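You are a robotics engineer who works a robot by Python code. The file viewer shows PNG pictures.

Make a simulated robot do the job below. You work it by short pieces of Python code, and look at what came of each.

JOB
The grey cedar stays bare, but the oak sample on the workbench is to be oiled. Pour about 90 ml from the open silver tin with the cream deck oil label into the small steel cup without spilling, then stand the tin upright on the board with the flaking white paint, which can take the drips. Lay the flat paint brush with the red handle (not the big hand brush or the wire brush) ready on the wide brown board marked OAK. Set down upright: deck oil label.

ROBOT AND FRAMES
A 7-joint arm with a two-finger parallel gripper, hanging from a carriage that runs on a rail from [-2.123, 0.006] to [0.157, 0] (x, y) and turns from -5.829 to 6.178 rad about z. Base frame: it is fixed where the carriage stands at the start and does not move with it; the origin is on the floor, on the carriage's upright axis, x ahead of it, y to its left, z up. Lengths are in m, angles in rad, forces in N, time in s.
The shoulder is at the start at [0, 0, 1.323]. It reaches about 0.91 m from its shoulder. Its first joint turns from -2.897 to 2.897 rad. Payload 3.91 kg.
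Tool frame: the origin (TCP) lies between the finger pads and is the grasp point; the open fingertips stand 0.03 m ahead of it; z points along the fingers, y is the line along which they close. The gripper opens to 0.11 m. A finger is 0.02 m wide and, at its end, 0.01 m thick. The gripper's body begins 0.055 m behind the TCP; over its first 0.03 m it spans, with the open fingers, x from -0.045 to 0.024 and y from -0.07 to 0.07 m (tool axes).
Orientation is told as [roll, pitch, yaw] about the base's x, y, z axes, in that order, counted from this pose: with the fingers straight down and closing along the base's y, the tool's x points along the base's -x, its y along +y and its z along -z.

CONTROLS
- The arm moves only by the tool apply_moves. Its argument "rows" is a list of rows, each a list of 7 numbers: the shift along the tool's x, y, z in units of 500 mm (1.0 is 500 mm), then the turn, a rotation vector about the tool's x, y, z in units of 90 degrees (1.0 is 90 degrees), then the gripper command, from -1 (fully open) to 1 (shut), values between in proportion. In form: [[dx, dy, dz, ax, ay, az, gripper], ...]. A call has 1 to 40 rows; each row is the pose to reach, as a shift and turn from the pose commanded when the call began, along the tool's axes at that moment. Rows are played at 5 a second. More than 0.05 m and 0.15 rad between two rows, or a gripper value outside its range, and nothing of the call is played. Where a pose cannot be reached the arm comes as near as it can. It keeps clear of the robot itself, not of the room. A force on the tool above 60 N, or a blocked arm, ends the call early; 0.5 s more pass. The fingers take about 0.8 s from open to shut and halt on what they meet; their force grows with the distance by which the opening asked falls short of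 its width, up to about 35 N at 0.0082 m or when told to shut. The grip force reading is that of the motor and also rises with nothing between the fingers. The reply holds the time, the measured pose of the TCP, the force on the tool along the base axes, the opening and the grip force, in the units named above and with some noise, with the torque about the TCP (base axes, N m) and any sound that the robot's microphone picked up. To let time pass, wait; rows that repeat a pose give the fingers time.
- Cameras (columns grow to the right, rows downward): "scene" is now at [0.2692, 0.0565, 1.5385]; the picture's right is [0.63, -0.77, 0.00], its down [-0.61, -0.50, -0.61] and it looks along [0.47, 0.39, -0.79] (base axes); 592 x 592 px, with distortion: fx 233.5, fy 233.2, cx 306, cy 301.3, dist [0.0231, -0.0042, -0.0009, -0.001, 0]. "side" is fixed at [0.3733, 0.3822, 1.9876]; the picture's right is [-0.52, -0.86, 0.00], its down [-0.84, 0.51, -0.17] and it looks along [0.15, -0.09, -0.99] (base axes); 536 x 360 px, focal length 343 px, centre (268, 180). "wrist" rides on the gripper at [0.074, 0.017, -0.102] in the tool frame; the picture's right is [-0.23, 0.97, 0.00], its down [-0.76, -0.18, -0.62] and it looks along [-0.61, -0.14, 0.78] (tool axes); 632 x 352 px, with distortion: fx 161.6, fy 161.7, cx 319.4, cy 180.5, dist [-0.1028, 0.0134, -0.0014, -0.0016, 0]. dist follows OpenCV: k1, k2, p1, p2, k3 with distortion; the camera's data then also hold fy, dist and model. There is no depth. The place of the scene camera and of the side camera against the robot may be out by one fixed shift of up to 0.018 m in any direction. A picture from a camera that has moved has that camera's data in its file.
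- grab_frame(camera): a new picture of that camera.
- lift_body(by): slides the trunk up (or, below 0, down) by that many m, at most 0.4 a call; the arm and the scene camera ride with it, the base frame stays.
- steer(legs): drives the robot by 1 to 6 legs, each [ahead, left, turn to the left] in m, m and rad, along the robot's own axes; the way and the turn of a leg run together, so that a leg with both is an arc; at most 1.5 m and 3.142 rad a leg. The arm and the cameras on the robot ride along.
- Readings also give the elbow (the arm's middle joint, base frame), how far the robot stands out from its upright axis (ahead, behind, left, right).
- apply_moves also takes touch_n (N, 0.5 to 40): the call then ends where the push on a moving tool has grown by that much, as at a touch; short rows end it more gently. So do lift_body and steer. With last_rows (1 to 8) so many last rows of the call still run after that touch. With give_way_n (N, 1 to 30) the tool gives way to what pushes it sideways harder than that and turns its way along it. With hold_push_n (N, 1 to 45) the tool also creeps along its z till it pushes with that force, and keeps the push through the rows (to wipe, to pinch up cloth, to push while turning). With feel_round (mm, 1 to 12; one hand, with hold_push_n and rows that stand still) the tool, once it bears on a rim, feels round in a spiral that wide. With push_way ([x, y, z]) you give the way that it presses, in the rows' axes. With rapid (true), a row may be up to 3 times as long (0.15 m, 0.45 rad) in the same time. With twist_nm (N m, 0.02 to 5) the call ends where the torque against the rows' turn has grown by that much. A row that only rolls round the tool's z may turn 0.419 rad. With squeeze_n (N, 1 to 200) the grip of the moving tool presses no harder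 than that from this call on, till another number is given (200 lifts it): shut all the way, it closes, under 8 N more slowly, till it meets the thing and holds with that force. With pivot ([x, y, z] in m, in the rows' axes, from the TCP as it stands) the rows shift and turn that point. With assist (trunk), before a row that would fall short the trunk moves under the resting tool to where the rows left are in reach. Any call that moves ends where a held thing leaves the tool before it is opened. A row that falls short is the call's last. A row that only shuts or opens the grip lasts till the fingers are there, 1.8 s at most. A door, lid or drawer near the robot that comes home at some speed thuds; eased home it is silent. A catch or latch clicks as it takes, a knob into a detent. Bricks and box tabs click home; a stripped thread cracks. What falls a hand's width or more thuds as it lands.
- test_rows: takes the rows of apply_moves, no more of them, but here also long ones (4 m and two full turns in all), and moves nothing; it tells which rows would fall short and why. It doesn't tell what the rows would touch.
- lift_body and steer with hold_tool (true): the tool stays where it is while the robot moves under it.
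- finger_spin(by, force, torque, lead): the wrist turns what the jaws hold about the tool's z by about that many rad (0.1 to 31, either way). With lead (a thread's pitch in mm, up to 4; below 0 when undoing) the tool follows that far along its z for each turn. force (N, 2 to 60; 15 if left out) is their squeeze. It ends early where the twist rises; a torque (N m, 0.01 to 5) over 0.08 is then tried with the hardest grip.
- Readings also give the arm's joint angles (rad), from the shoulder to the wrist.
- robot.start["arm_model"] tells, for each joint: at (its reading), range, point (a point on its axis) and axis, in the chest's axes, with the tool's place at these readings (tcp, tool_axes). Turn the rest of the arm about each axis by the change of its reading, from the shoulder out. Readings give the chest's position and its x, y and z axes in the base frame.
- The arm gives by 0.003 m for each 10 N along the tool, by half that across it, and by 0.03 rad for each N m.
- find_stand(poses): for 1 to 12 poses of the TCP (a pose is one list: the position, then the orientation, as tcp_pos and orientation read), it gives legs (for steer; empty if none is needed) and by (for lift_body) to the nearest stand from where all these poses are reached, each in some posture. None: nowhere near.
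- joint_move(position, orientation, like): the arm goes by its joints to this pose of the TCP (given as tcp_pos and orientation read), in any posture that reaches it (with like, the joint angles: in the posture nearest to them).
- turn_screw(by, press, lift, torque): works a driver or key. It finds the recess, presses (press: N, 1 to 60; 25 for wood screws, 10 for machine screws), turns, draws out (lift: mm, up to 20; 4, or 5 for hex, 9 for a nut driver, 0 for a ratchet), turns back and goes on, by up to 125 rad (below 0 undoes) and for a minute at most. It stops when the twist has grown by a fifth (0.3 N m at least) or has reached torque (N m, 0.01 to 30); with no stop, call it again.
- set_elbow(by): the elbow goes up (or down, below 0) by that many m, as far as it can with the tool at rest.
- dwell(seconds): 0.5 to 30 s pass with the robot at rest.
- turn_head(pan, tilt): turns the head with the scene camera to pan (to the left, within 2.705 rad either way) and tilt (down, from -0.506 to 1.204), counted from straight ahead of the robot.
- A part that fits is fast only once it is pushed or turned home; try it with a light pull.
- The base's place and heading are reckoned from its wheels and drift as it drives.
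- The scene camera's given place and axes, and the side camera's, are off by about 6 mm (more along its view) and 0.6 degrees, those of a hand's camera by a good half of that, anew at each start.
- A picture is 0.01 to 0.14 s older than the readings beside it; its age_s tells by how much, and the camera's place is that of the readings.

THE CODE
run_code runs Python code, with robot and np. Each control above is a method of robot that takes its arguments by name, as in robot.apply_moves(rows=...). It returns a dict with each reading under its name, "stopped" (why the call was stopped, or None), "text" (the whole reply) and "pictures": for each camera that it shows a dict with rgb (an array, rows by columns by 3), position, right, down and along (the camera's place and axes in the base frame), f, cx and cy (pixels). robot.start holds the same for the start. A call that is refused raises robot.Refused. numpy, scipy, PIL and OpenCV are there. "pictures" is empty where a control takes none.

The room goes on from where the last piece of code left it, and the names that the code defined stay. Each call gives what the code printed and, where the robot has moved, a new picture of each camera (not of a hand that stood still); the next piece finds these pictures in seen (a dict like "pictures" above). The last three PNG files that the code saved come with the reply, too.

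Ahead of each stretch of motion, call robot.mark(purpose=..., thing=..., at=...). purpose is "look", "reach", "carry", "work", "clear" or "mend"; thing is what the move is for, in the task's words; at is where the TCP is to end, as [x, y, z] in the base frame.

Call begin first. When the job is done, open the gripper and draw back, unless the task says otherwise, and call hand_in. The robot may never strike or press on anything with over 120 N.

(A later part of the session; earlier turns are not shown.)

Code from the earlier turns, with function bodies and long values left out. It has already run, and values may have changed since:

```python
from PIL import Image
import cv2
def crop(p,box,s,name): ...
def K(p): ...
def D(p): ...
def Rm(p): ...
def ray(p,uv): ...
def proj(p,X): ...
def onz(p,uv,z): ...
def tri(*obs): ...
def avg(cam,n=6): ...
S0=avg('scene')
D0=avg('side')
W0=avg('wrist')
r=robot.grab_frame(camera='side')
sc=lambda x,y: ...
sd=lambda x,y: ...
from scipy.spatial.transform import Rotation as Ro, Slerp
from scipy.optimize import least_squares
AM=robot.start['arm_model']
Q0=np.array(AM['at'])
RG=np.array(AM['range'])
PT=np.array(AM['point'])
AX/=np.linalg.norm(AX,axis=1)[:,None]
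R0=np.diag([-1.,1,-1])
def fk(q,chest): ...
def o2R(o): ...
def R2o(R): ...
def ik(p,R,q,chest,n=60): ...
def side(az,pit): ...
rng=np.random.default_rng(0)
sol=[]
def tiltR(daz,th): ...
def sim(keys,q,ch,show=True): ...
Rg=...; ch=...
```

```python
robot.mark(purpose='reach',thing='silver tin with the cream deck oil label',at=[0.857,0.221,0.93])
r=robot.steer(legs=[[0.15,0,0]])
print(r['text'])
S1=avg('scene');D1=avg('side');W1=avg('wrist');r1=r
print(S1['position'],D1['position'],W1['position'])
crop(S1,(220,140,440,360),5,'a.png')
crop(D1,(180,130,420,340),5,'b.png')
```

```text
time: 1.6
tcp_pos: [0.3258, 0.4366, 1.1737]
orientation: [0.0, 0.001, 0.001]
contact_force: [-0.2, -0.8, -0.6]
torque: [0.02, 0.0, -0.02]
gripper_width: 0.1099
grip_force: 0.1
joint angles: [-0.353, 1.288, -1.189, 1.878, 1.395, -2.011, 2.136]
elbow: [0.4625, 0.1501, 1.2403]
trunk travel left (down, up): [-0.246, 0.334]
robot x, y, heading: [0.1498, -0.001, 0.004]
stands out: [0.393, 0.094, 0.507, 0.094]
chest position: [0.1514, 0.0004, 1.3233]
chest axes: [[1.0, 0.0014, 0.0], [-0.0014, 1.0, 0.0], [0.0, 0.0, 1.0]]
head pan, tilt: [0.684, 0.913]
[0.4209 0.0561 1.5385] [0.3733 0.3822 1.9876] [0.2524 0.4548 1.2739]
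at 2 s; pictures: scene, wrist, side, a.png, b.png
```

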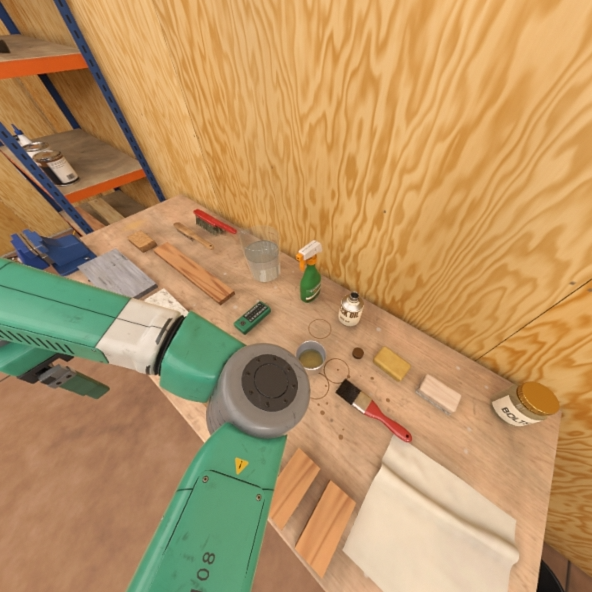

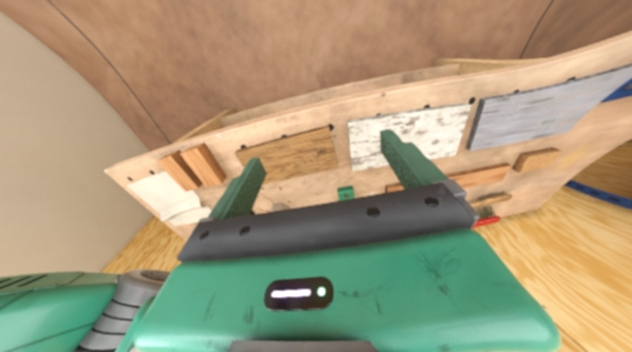

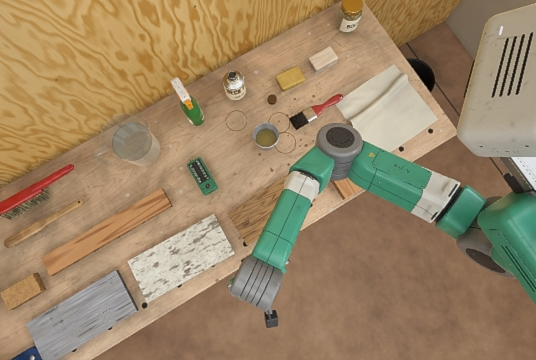

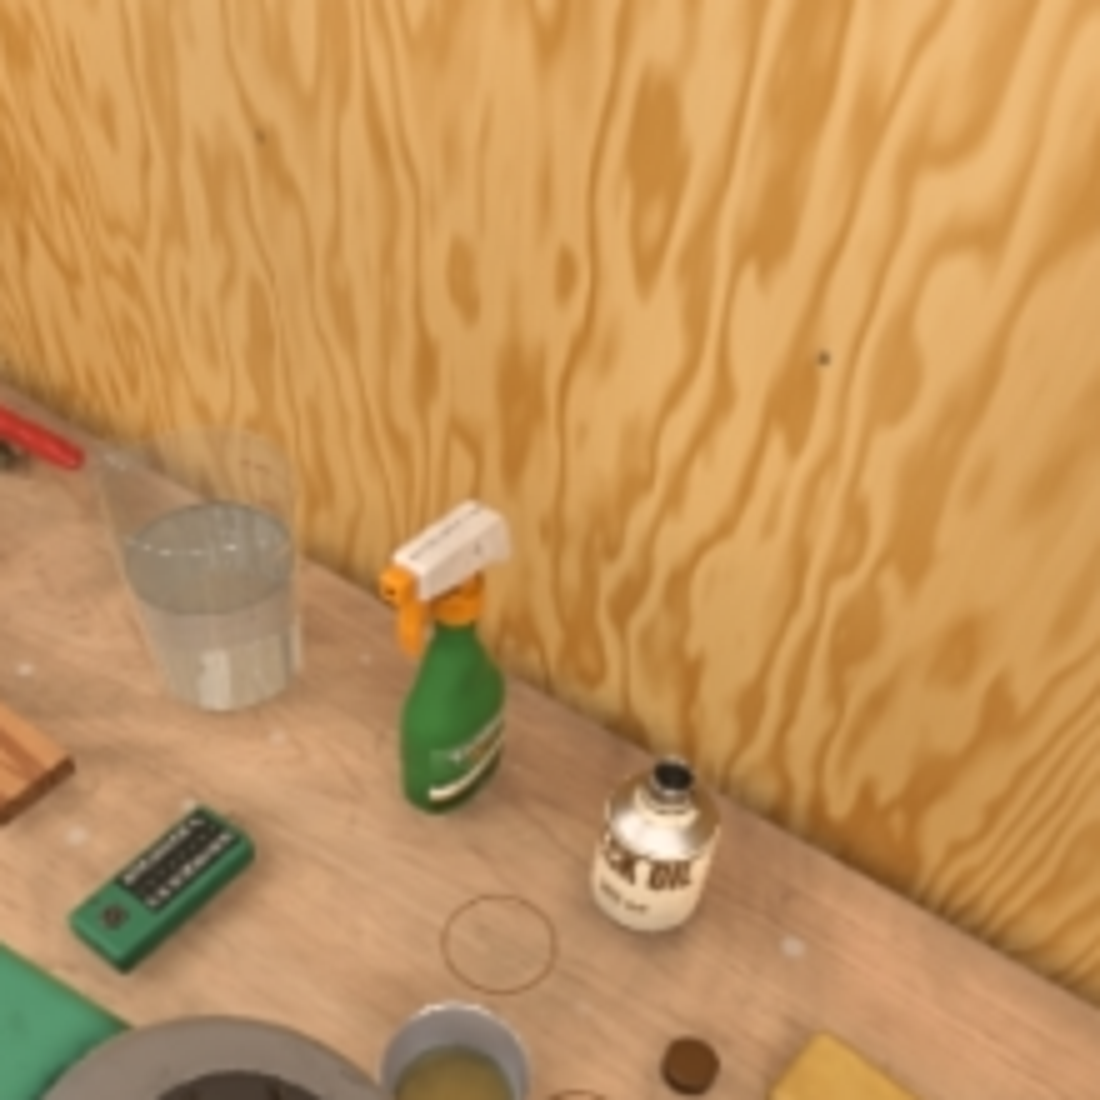

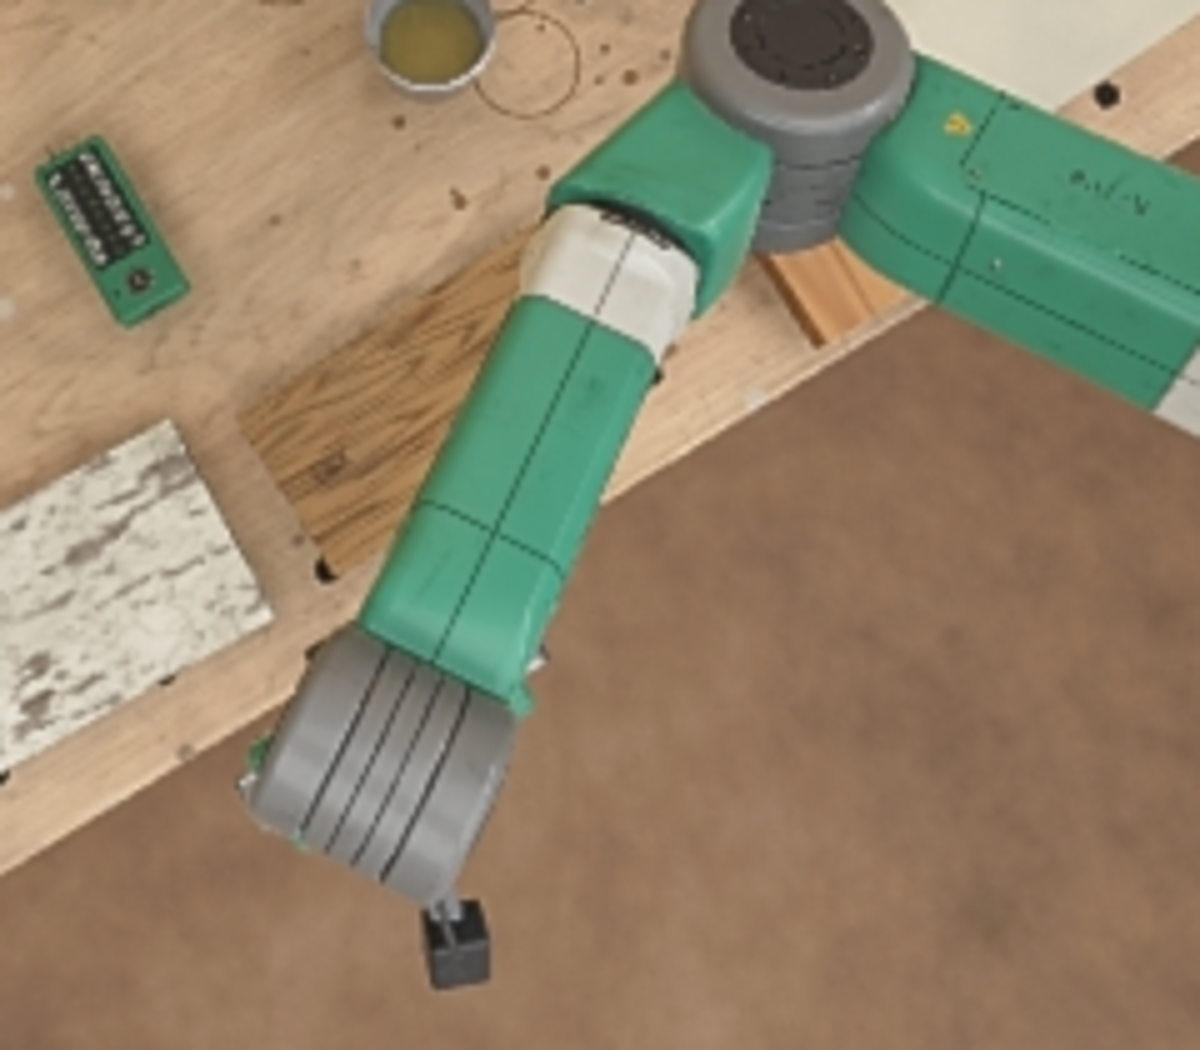

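```python
CH=np.array(r1['chest position'])
Rg=side(18,25);pg=np.array([.85,.221,.93])
Rt=o2R(r1['orientation']);
CAMT=np.array([0.074,0.017,-0.102]); CAMR=Rm(W1)@Rt
print(Rt.T@(W1['position']-r1['tcp_pos']),CAMR)
print(o2R(robot.start['orientation']).T@(W0['position']-robot.start['tcp_pos']))
def wcam(p,R):
    c=dict(W1);c['position']=p+R@CAMT;M=CAMR@R.T;c['right'],c['down'],c['along']=M;return c
for b in (.2,.24,.27,.3):
    c=wcam(pg-Rg[:,2]*b,Rg);print(b,pg-Rg[:,2]*b,proj(c,[[.656,.221,.93],[.857,.221,1.005],[.857,.221,.87],[.66,0,.87]]).round(0).tolist())
pp=pg-Rg[:,2]*.27
qa=np.array(r1['joint angles'])
for qs in ([1.2,0.8,-1.8,2.2,-0.05,-1.,-2.2],[0.9,0.6,-1.6,2.2,-0.05,-1.,-2.2]):
    qb,e=ik(pp,Rg,qs,CH);print(qb,e)
    for s in np.linspace(0,1,9):
        p,R,pts,_=fk(qa+(qb-qa)*s,CH);print(p.round(2),R[:,2].round(2),pts[3].round(2))
def rect(p,z,x0=.3,x1=1.0,y0=-.45,y1=1.15,res=.001):
    ys=np.arange(y1,y0,-res);xs=np.arange(x1,x0,-res)
    Y,X=np.meshgrid(ys,xs);pts=np.c_[X.ravel(),Y.ravel(),np.full(X.size,z)]
    Xc=(pts-p['position'])@Rm(p).T;x=Xc[:,0]/Xc[:,2];y=Xc[:,1]/Xc[:,2];k1,k2,p1,p2,k3=D(p);r2=x*x+y*y;g=1+k1*r2+k2*r2*r2
    u=(x*g+2*p1*x*y+p2*(r2+2*x*x))*p['f']+p['cx'];v=(y*g+p1*(r2+2*y*y)+2*p2*x*y)*p.get('fy',p['f'])+p['cy']
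    u[Xc[:,2]<=0]=-9
    return cv2.remap(p['rgb'],u.reshape(X.shape).astype(np.float32),v.reshape(X.shape).astype(np.float32),cv2.INTER_CUBIC)
Image.fromarray(rect(D0,.87)).save('a.png');Image.fromarray(rect(S0,.87)).save('b.png');Image.fromarray(rect(W1,.87)).save('c.png')
```

```text
[ 0.0735  0.0183 -0.1001] [[-0.2266  0.974  -0.    ]
 [-0.7609 -0.1771 -0.6243]
 [-0.608  -0.1414  0.7813]]
[ 0.075   0.0195 -0.1   ]
0.2 [0.6776 0.165  1.0145] [[288.0, 215.0], [310.0, 64.0], [326.0, 129.0], [452.0, 246.0]]
0.24 [0.6431 0.1538 1.0314] [[292.0, 194.0], [311.0, 63.0], [325.0, 122.0], [438.0, 223.0]]
0.27 [0.6173 0.1454 1.0441] [[295.0, 181.0], [312.0, 63.0], [325.0, 118.0], [428.0, 208.0]]
0.3 [0.5914 0.137  1.0568] [[297.0, 171.0], [312.0, 62.0], [325.0, 115.0], [420.0, 196.0]]
[ 1.1858  0.7677 -1.933   2.2878 -0.1013 -1.0769 -2.2285] 2.641107263102228e-07
[0.33 0.44 1.17] [ 0. -0. -1.] [0.46 0.15 1.24]
[0.4  0.42 1.13] [ 0.08  0.09 -0.99] [0.48 0.09 1.21]
[0.46 0.39 1.09] [ 0.18  0.17 -0.97] [0.48 0.03 1.19]
[0.51 0.35 1.06] [ 0.3   0.23 -0.93] [ 0.47 -0.03  1.16]
[0.56 0.31 1.04] [ 0.42  0.27 -0.86] [ 0.45 -0.09  1.14]
[0.58 0.26 1.02] [ 0.54  0.3  -0.78] [ 0.41 -0.13  1.12]
[0.6  0.22 1.02] [ 0.66  0.31 -0.68] [ 0.37 -0.17  1.1 ]
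[0.61 0.18 1.03] [ 0.77  0.3  -0.56] [ 0.32 -0.19  1.08]
[0.62 0.15 1.04] [ 0.86  0.28 -0.42] [ 0.27 -0.21  1.06]
[ 1.2412  0.6699 -1.9236  2.2878 -0.0882 -1.0668 -2.35  ] 3.1877690427956192e-06
[0.33 0.44 1.17] [ 0. -0. -1.] [0.46 0.15 1.24]
[0.4  0.42 1.12] [ 0.07  0.09 -0.99] [0.48 0.09 1.21]
[0.46 0.39 1.08] [ 0.16  0.17 -0.97] [0.48 0.02 1.18]
[0.51 0.34 1.05] [ 0.27  0.24 -0.93] [ 0.46 -0.04  1.15]
[0.55 0.3  1.03] [ 0.39  0.29 -0.88] [ 0.43 -0.09  1.13]
[0.58 0.26 1.01] [ 0.51  0.32 -0.8 ] [ 0.4  -0.14  1.1 ]
[0.6  0.22 1.01] [ 0.64  0.33 -0.7 ] [ 0.35 -0.17  1.08]
[0.61 0.18 1.02] [ 0.76  0.32 -0.57] [ 0.3  -0.18  1.06]
[0.62 0.15 1.04] [ 0.86  0.28 -0.42] [ 0.25 -0.19  1.04]
at 2 s; pictures: a.png, b.png, c.png
```

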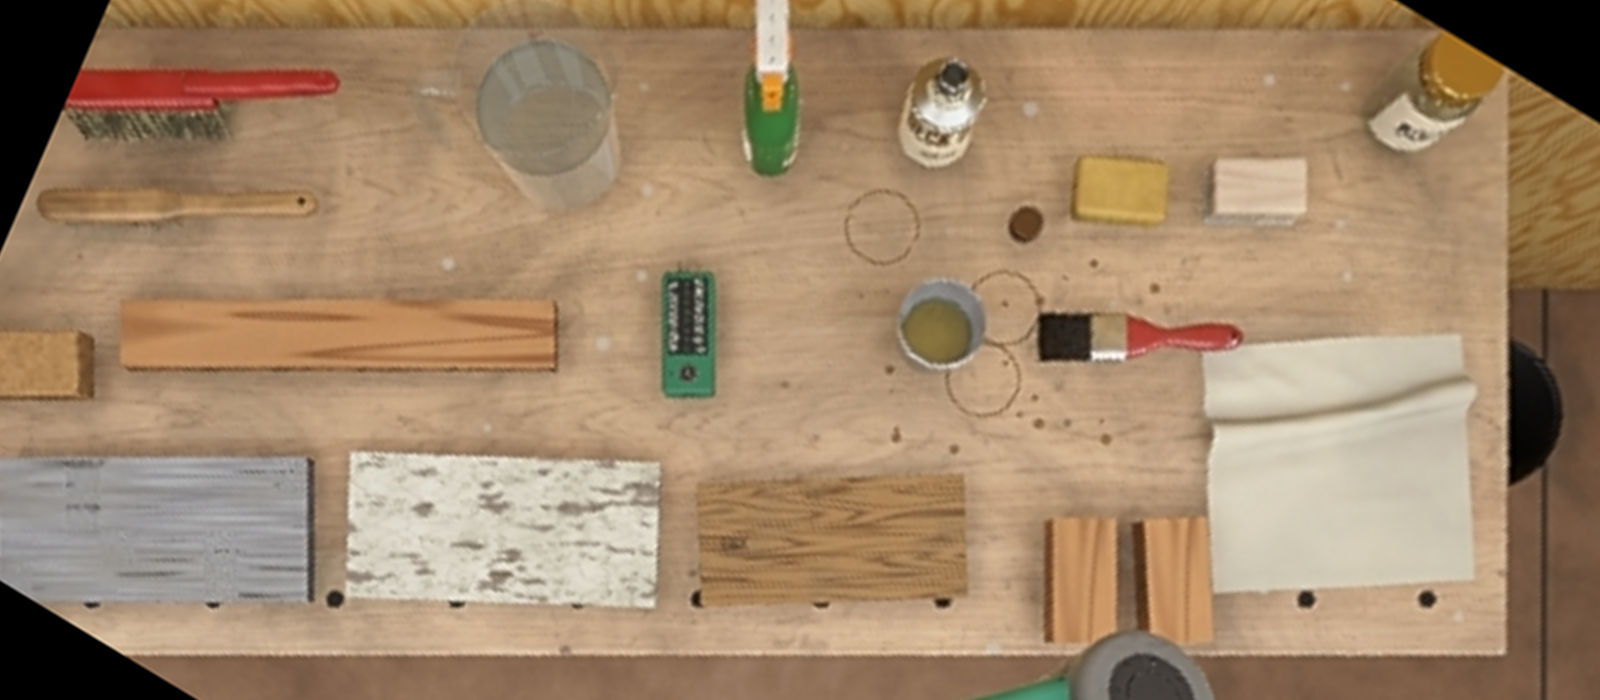

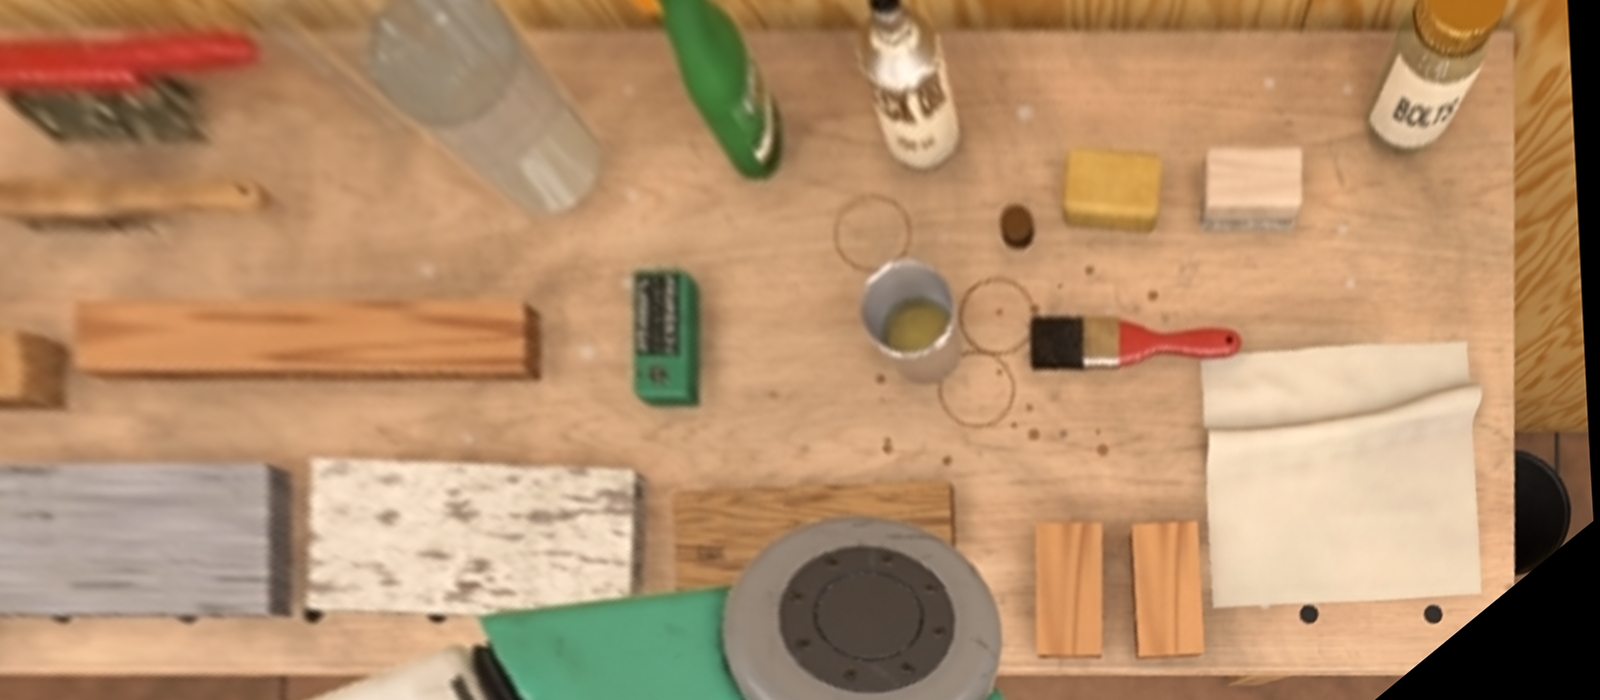

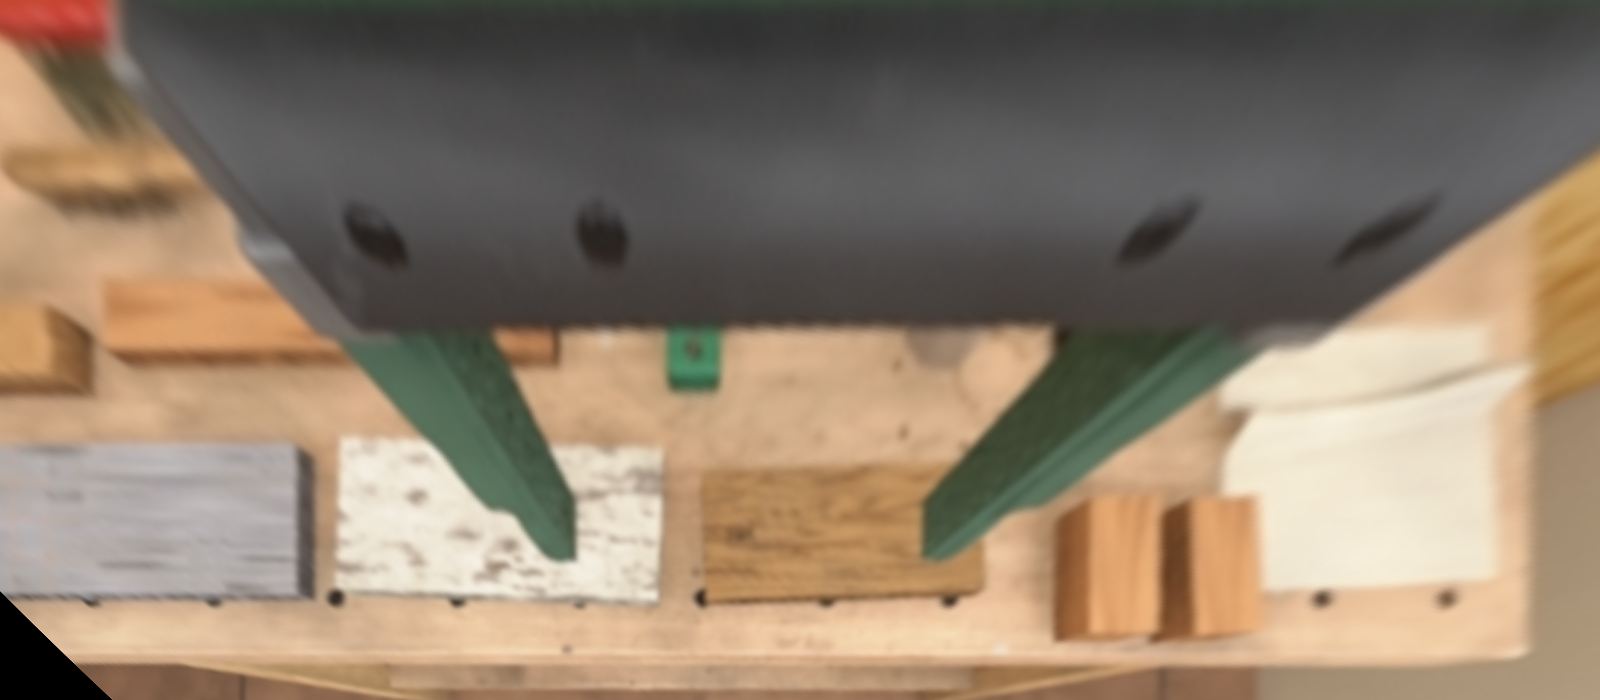

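```python
pp=np.array([.585,.135,1.105])
qb,e=ik(pp,Rg,[1.1,0.85,-1.85,2.3,-0.05,-1.,-2.2],CH);print(qb,e)
for s in np.linspace(0,1,9):
    p,R,pts,_=fk(qa+(qb-qa)*s,CH);print(p.round(2),R[:,2].round(2),pts[3].round(2))
assert e<1e-4 and qb[3]<2.5
robot.mark(purpose='reach',thing='silver tin with the cream deck oil label',at=[0.857,0.22,0.94])
r=robot.joint_move(position=pp.tolist(),orientation=R2o(Rg).tolist(),like=qb.tolist())
print(r['text']);r2=r
def avg(cam,n=6):
    ps=[robot.grab_frame(camera=cam)['pictures'][cam] for i in range(n)]
    p=dict(ps[-1]); p['rgb']=np.clip(np.mean([q['rgb'] for q in ps],0)+.5,0,255).astype(np.uint8)
    for k in ('position','right','down','along'): p[k]=np.mean([q[k] for q in ps],0)
    return p
S2=avg('scene');D2=avg('side');W2=avg('wrist')
crop(W2,(220,40,460,220),5,'a.png')
crop(S2,(280,280,420,450),6,'b.png')
```

```text
[ 1.1707  0.8684 -1.8684  2.479  -0.0047 -1.2473 -2.2007] 1.0081708251996503e-07
[0.33 0.44 1.17] [ 0. -0. -1.] [0.46 0.15 1.24]
[0.39 0.41 1.14] [ 0.09  0.09 -0.99] [0.48 0.09 1.22]
[0.45 0.38 1.11] [ 0.2   0.16 -0.97] [0.48 0.03 1.2 ]
[0.5  0.34 1.08] [ 0.31  0.22 -0.92] [ 0.48 -0.03  1.18]
[0.54 0.3  1.07] [ 0.43  0.27 -0.86] [ 0.45 -0.09  1.16]
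[0.56 0.26 1.06] [ 0.55  0.3  -0.78] [ 0.42 -0.14  1.14]
[0.58 0.21 1.07] [ 0.66  0.31 -0.68] [ 0.38 -0.18  1.12]
[0.58 0.17 1.08] [ 0.77  0.31 -0.56] [ 0.34 -0.21  1.1 ]
[0.58 0.13 1.1 ] [ 0.86  0.28 -0.42] [ 0.29 -0.23  1.09]
time: 6.1
tcp_pos: [0.5866, 0.1362, 1.1044]
orientation: [-0.004, 1.136, -2.831]
contact_force: [-0.2, 0.4, 0.0]
torque: [0.01, -0.03, 0.0]
gripper_width: 0.1099
grip_force: 0.1
joint angles: [1.148, 0.92, -1.88, 2.477, -0.014, -1.246, -2.136]
elbow: [0.2989, -0.2378, 1.0996]
trunk travel left (down, up): [-0.246, 0.334]
robot x, y, heading: [0.152, -0.0015, 0.0]
stands out: [0.483, 0.094, 0.207, 0.317]
chest position: [0.1516, -0.0007, 1.3233]
chest axes: [[1.0, 0.0014, 0.0], [-0.0014, 1.0, 0.0], [0.0, 0.0, 1.0]]
head pan, tilt: [0.684, 0.913]
at 6 s; pictures: scene, wrist, side, a.png, b.png
```

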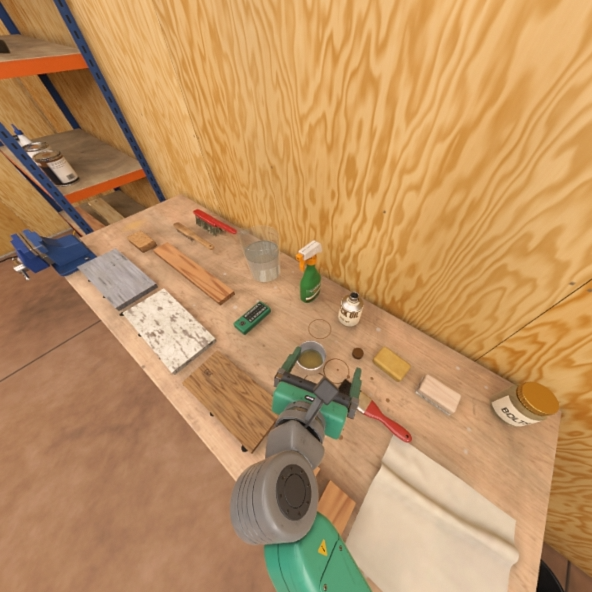

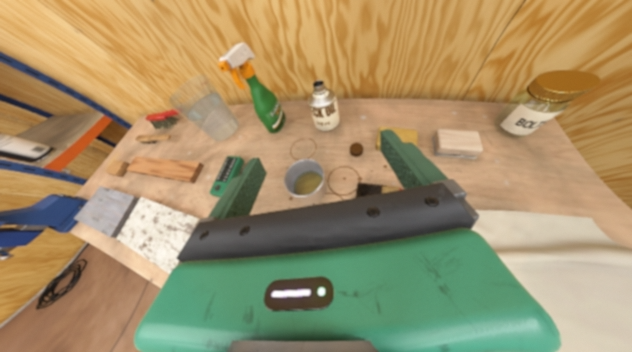

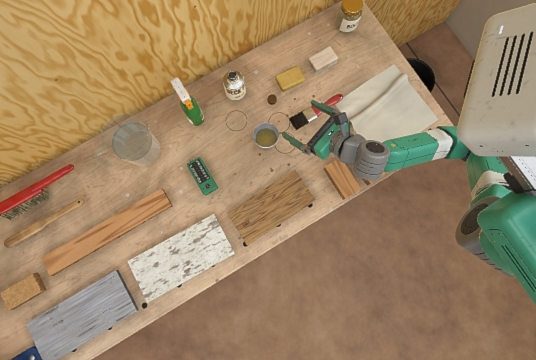

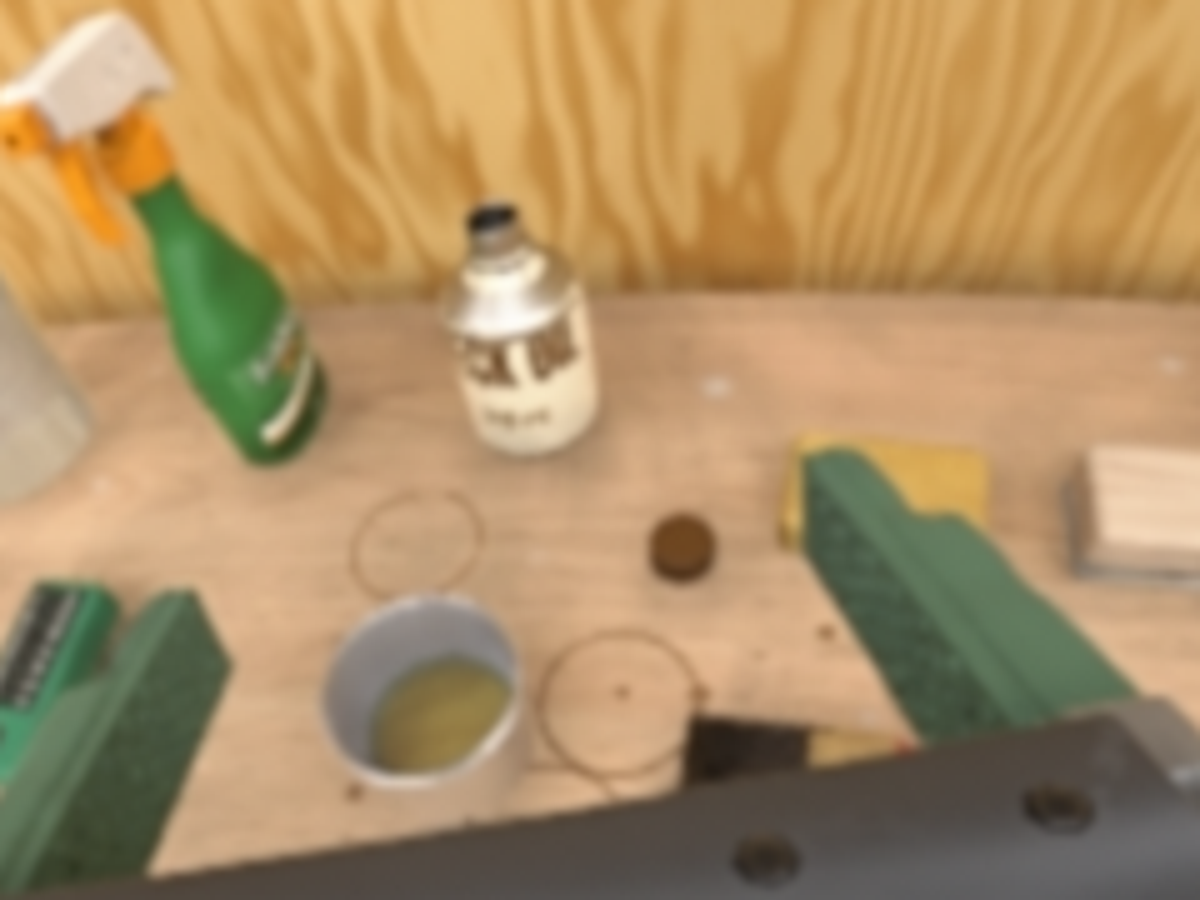

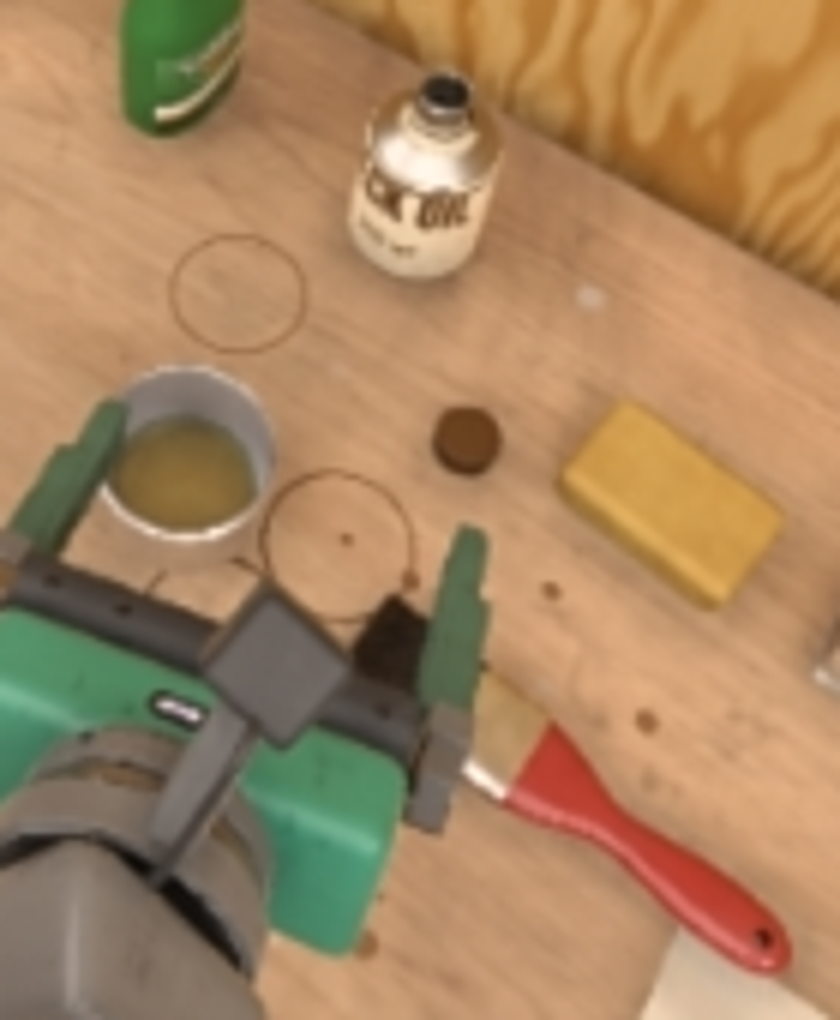

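```python
marks=[(335,598),(1306,599),(1427,599),(889,369),(954,449),(1038,423),(1105,439),(1155,288),(1093,263),(1005,302),(1030,108),(1269,79),(447,263),(603,343),(646,190),(896,436),(565,650),(994,648),(1347,276),(882,227),(1507,653)]
MK=[onz(D0,proj(D0,[1.0-r_/1000,1.15-c_/1000,.87])[0],.881) for c_,r_ in marks]
views={'S0':(S0,'s',.894),'S2':(S2,'s',.894),'W1':(W1,'w',.881),'W2':(W2,'w',.881),'W0':(W0,'w',.881)}
def patch(p,X,h,z): 
    return cv2.cvtColor(rect(p,z,X[0]-h-.0005,X[0]+h,X[1]-h-.0005,X[1]+h),cv2.COLOR_RGB2LAB).astype(np.float32)
obs=[]
for i,X in enumerate(MK):
    h=.044 if i==19 else .016
    t=patch(D0,X,h,.881);obs.append((i,'D',proj(D0,X)[0]))
    line=''
    for n,(p,k,z) in views.items():
        s=cv2.matchTemplate(patch(p,X,h+.03,z),t,cv2.TM_CCOEFF_NORMED);_,m,_,l=cv2.minMaxLoc(s)
        dx,dy=30-l[1],30-l[0];uv=proj(p,[X[0]+dx/1000,X[1]+dy/1000,z])[0]
        ok=m>0.68 and (abs(dx)<15 and abs(dy)<15 if k=='w' else (-29<dx<-5 and abs(dy)<20))
        line+=' %s%s %.2f (%d,%d)'%('*' if ok else ' ',n,m,dx,dy)
        if ok: obs.append((i,n,uv))
    print(i,line)
crop(D2,(270,90,400,190),8,'a.png')
print(proj(W2,[r2['tcp_pos']+o2R(r2['orientation'])@np.array(v) for v in ([.01,-.055,.03],[-.01,-.055,.03],[.01,.055,.03],[-.01,.055,.03])]))
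```

```text
0  *S0 0.86 (-21,-1) *S2 0.76 (-23,-1) *W1 0.94 (-3,-6)  W2 0.47 (-17,7) *W0 0.93 (-6,-4)
1  *S0 0.97 (-19,0)  S2 0.36 (-18,7) *W1 0.94 (-4,-4)  W2 0.43 (22,30) *W0 0.92 (-4,-3)
2  *S0 0.96 (-19,0)  S2 0.00 (30,30) *W1 0.91 (-3,-6)  W2 0.00 (30,30) *W0 0.87 (-4,-5)
3  *S0 0.96 (-19,0)  S2 0.41 (-30,13) *W1 0.85 (-4,-3)  W2 0.67 (-2,3)  W0 0.37 (30,-9)
4  *S0 0.96 (-19,0)  S2 0.36 (30,30)  W1 0.48 (5,22)  W2 0.36 (-2,8)  W0 0.39 (0,-2)
5  *S0 0.97 (-19,0)  S2 0.49 (5,18)  W1 0.33 (15,-27)  W2 0.36 (-15,-8)  W0 0.08 (-23,-14)
6  *S0 0.98 (-19,0)  S2 0.44 (-12,-23)  W1 0.34 (29,15)  W2 0.48 (8,28)  W0 0.44 (27,-30)
7  *S0 0.98 (-20,0) *S2 0.98 (-20,0)  W1 0.34 (-3,3)  W2 0.41 (17,-13)  W0 -0.11 (19,-13)
8  *S0 0.96 (-20,1) *S2 0.96 (-20,0)  W1 0.11 (3,-25)  W2 0.24 (12,30)  W0 0.07 (-5,30)
9  *S0 0.93 (-20,0) *S2 0.95 (-20,-1)  W1 0.23 (-18,10) *W2 0.90 (-2,2)  W0 0.14 (-23,-1)
10  *S0 0.95 (-21,1) *S2 0.96 (-21,0)  W1 0.27 (13,-30) *W2 0.89 (-4,2)  W0 -0.08 (-26,-30)
11  *S0 0.97 (-21,2) *S2 0.97 (-21,1)  W1 0.21 (-20,-15) *W2 0.88 (-4,4)  W0 -0.01 (16,-30)
12  *S0 0.90 (-20,0) *S2 0.95 (-20,-1)  W1 0.38 (21,13) *W2 0.83 (-3,2)  W0 -0.02 (-5,9)
13  *S0 0.94 (-20,-1) *S2 0.96 (-20,-2)  W1 0.46 (-9,-5) *W2 0.87 (-3,0)  W0 0.46 (-14,26)
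14  *S0 0.93 (-21,-1) *S2 0.95 (-20,-1)  W1 0.64 (28,-24) *W2 0.88 (-4,1)  W0 0.59 (-28,10)
15  *S0 0.97 (-19,0)  S2 0.37 (-12,15) *W1 0.84 (-4,-3)  W2 0.18 (20,30)  W0 0.12 (-16,-22)
16   S0 0.60 (12,-12) *S2 0.99 (-18,-2)  W1 0.87 (-11,19) *W2 0.94 (-2,5)  W0 0.85 (-30,-30)
17   S0 0.96 (-21,-30)  S2 0.72 (-18,30)  W1 0.91 (-11,-30)  W2 0.77 (22,-30)  W0 0.32 (30,30)
18  *S0 0.97 (-20,1) *S2 0.97 (-20,0)  W1 0.58 (30,14) *W2 0.91 (-1,1)  W0 -0.43 (12,-8)
19   S0 0.40 (-19,1) *S2 0.85 (-20,0)  W1 0.06 (29,30)  W2 0.47 (-1,3)  W0 0.01 (-28,-30)
20   S0 0.73 (30,30)  S2 0.00 (30,30) *W1 0.93 (-4,-6)  W2 0.00 (30,30) *W0 0.90 (-6,-4)
[[261.388  156.7823]
 [269.8647 173.3785]
 [379.7852 131.6854]
 [380.0338 151.7766]]
at 6 s; pictures: a.png
```

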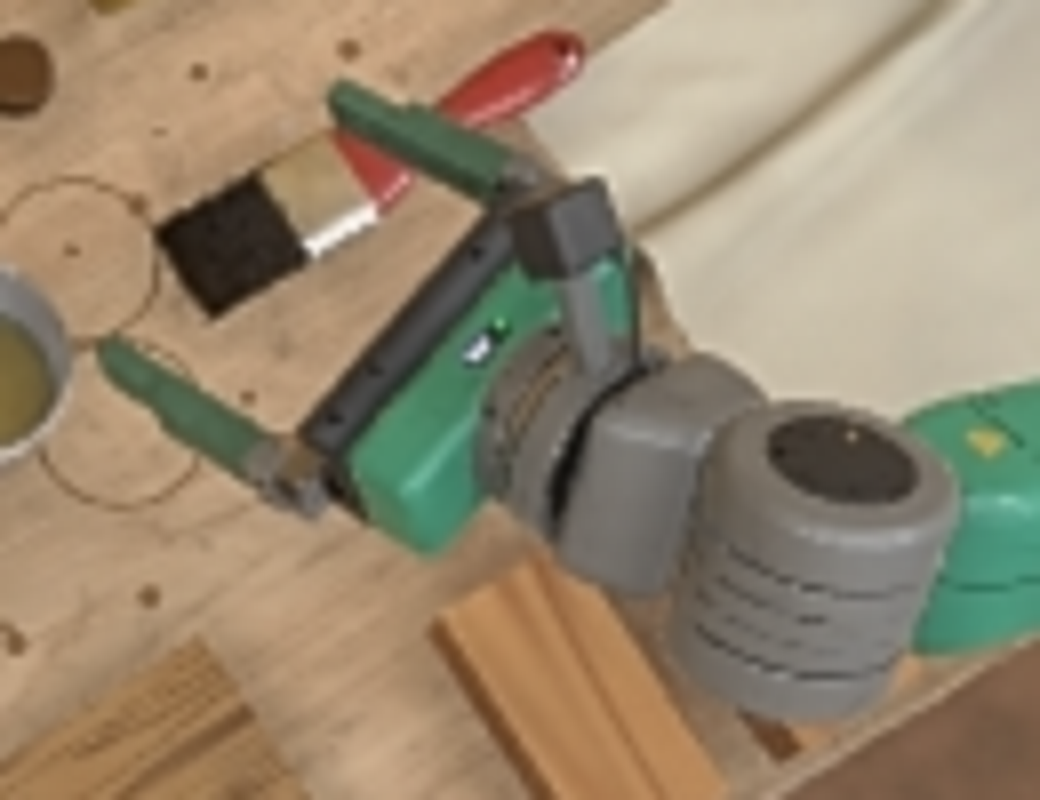

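```python
cams={'D':(D0,'d'),'S0':(S0,'s'),'S2':(S2,'s'),'W0':(W0,'w'),'W1':(W1,'w'),'W2':(W2,'w')}
def corr(p,c,e=None):
    q=dict(p);U,_,Vt=np.linalg.svd(Rm(p));M=U@Vt
    q['position']=p['position']+M.T@c[:3];M=Ro.from_rotvec(c[3:6]).as_matrix()@M
    if e is not None: q['position']=q['position']+e[:3];M=Ro.from_rotvec(e[3:]).as_matrix()@M
    q['right'],q['down'],q['along']=M;return q
T2=lambda v:np.array(r2['tcp_pos'])+o2R(r2['orientation'])@np.array(v)
known=[('D',T2([.01,-.06,.03]),(270+110/8-.5,90+342/8-.5)),('D',T2([.01,.06,.03]),(270+338/8-.5,90+88/8-.5)),
('S2',T2([.01,-.06,.03]),(280+112/6-.5,280+401/6-.5)),('S2',T2([.01,.06,.03]),(280+472/6-.5,280+526/6-.5)),
('W2',T2([.01,-.055,.03]),(220+190/5-.5,40+588/5-.5)),('W2',T2([-.01,-.055,.03]),(220+233/5-.5,40+662/5-.5)),('W2',T2([.01,.055,.03]),(220+806/5-.5,40+455/5-.5)),('W2',T2([-.01,.055,.03]),(220+805/5-.5,40+555/5-.5))]
def BA():
    names=list(cams);n=len(MK)
    def un(x):
        C={'d':x[0:6],'s':x[6:12],'w':x[12:18]};z=x[18];XY=x[19:19+2*n].reshape(-1,2);E=x[19+2*n:].reshape(-1,6)
        return C,z,XY,E,{nm:corr(cams[nm][0],C[cams[nm][1]],E[i]) for i,nm in enumerate(names)}
    def f(x):
        C,z,XY,E,V=un(x);res=[]
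        for i,nm,uv in obs: res+=list((proj(V[nm],[*XY[i],z])[0]-uv)/.3)
        for nm,X,uv in known: res+=list((proj(V[nm],X)[0]-uv)/(3 if nm[0]=='W' else .8))
        res+=list(C['d']/np.r_[[.012]*3,[.01]*3])+list(C['s']/np.r_[[.012]*3,[.01]*3])+list(C['w']/np.r_[[.003]*3,[.005]*3])
        res+=list((E/np.r_[[.0008]*3,[.002]*3]).ravel())+list((XY-np.array(MK)[:,:2]).ravel()/.1)
        return np.array(res)
    x0=np.r_[np.zeros(18),.881,np.array(MK)[:,:2].ravel(),np.zeros(6*len(names))]
    s=least_squares(f,x0,loss='soft_l1',x_scale=.003);print('cost',s.cost,'sd z',np.sqrt(np.linalg.inv(s.jac.T@s.jac)[18,18]))
    return un(s.x)
C,ZT,XY,E,V=BA();print(C,ZT,E)
wc=lambda x,y:(220+x/5-.5,40+y/5-.5); s2=lambda x,y:(280+x/6-.5,280+y/6-.5)
print('mouth',tri((V['S0'],(350+533/18-.5,250+297/18-.5)),(V['D'],(215+174/10-.5,62+127/10-.5)),(V['W2'],wc(493,218)),(V['S2'],s2(444,95))))
print('cup',tri((V['S0'],sc(412,642)),(V['D'],sd(456,511)),(V['W2'],wc(424,689)),(V['S2'],s2(187,455))))
crop(W2,(275,150,335,210),16,'a.png');crop(W2,(298,72,352,138),16,'b.png');crop(S0,(322,301,362,343),24,'c.png')
```

```text
cost 14.83795924434299 sd z 0.002434358838472009
{'d': array([-0.0094, -0.0039,  0.002 ,  0.0035, -0.0078,  0.0011]), 's': array([ 0.0111, -0.0057,  0.0207,  0.0038, -0.0018, -0.0002]), 'w': array([ 0.0023,  0.0014,  0.0029, -0.0032, -0.0022,  0.0004])} 0.8768196577949429 [[ 0.      0.     -0.      0.0001 -0.0002  0.    ]
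 [-0.0002 -0.0002  0.0002  0.0003  0.      0.    ]
 [ 0.0003  0.0002 -0.0002 -0.0002 -0.0001 -0.    ]
 [ 0.0004 -0.0002 -0.0001  0.0009  0.0003 -0.0001]
 [-0.0003  0.0004  0.0004 -0.0001 -0.0008  0.0002]
 [ 0.0002  0.0001 -0.0003 -0.0013  0.0001  0.    ]]
mouth (array([0.8597, 0.2197, 1.0003]), [np.float64(0.0005945013314482554), np.float64(0.001246127631553806), np.float64(0.00030832231375032984), np.float64(0.001182489930043989)])
cup (array([0.6599, 0.219 , 0.9332]), [np.float64(0.0011517082754458755), np.float64(0.0004376717212269672), np.float64(0.0004820168833231951), np.float64(0.0011209111587511267)])
at 6 s; pictures: a.png, b.png, c.png
```

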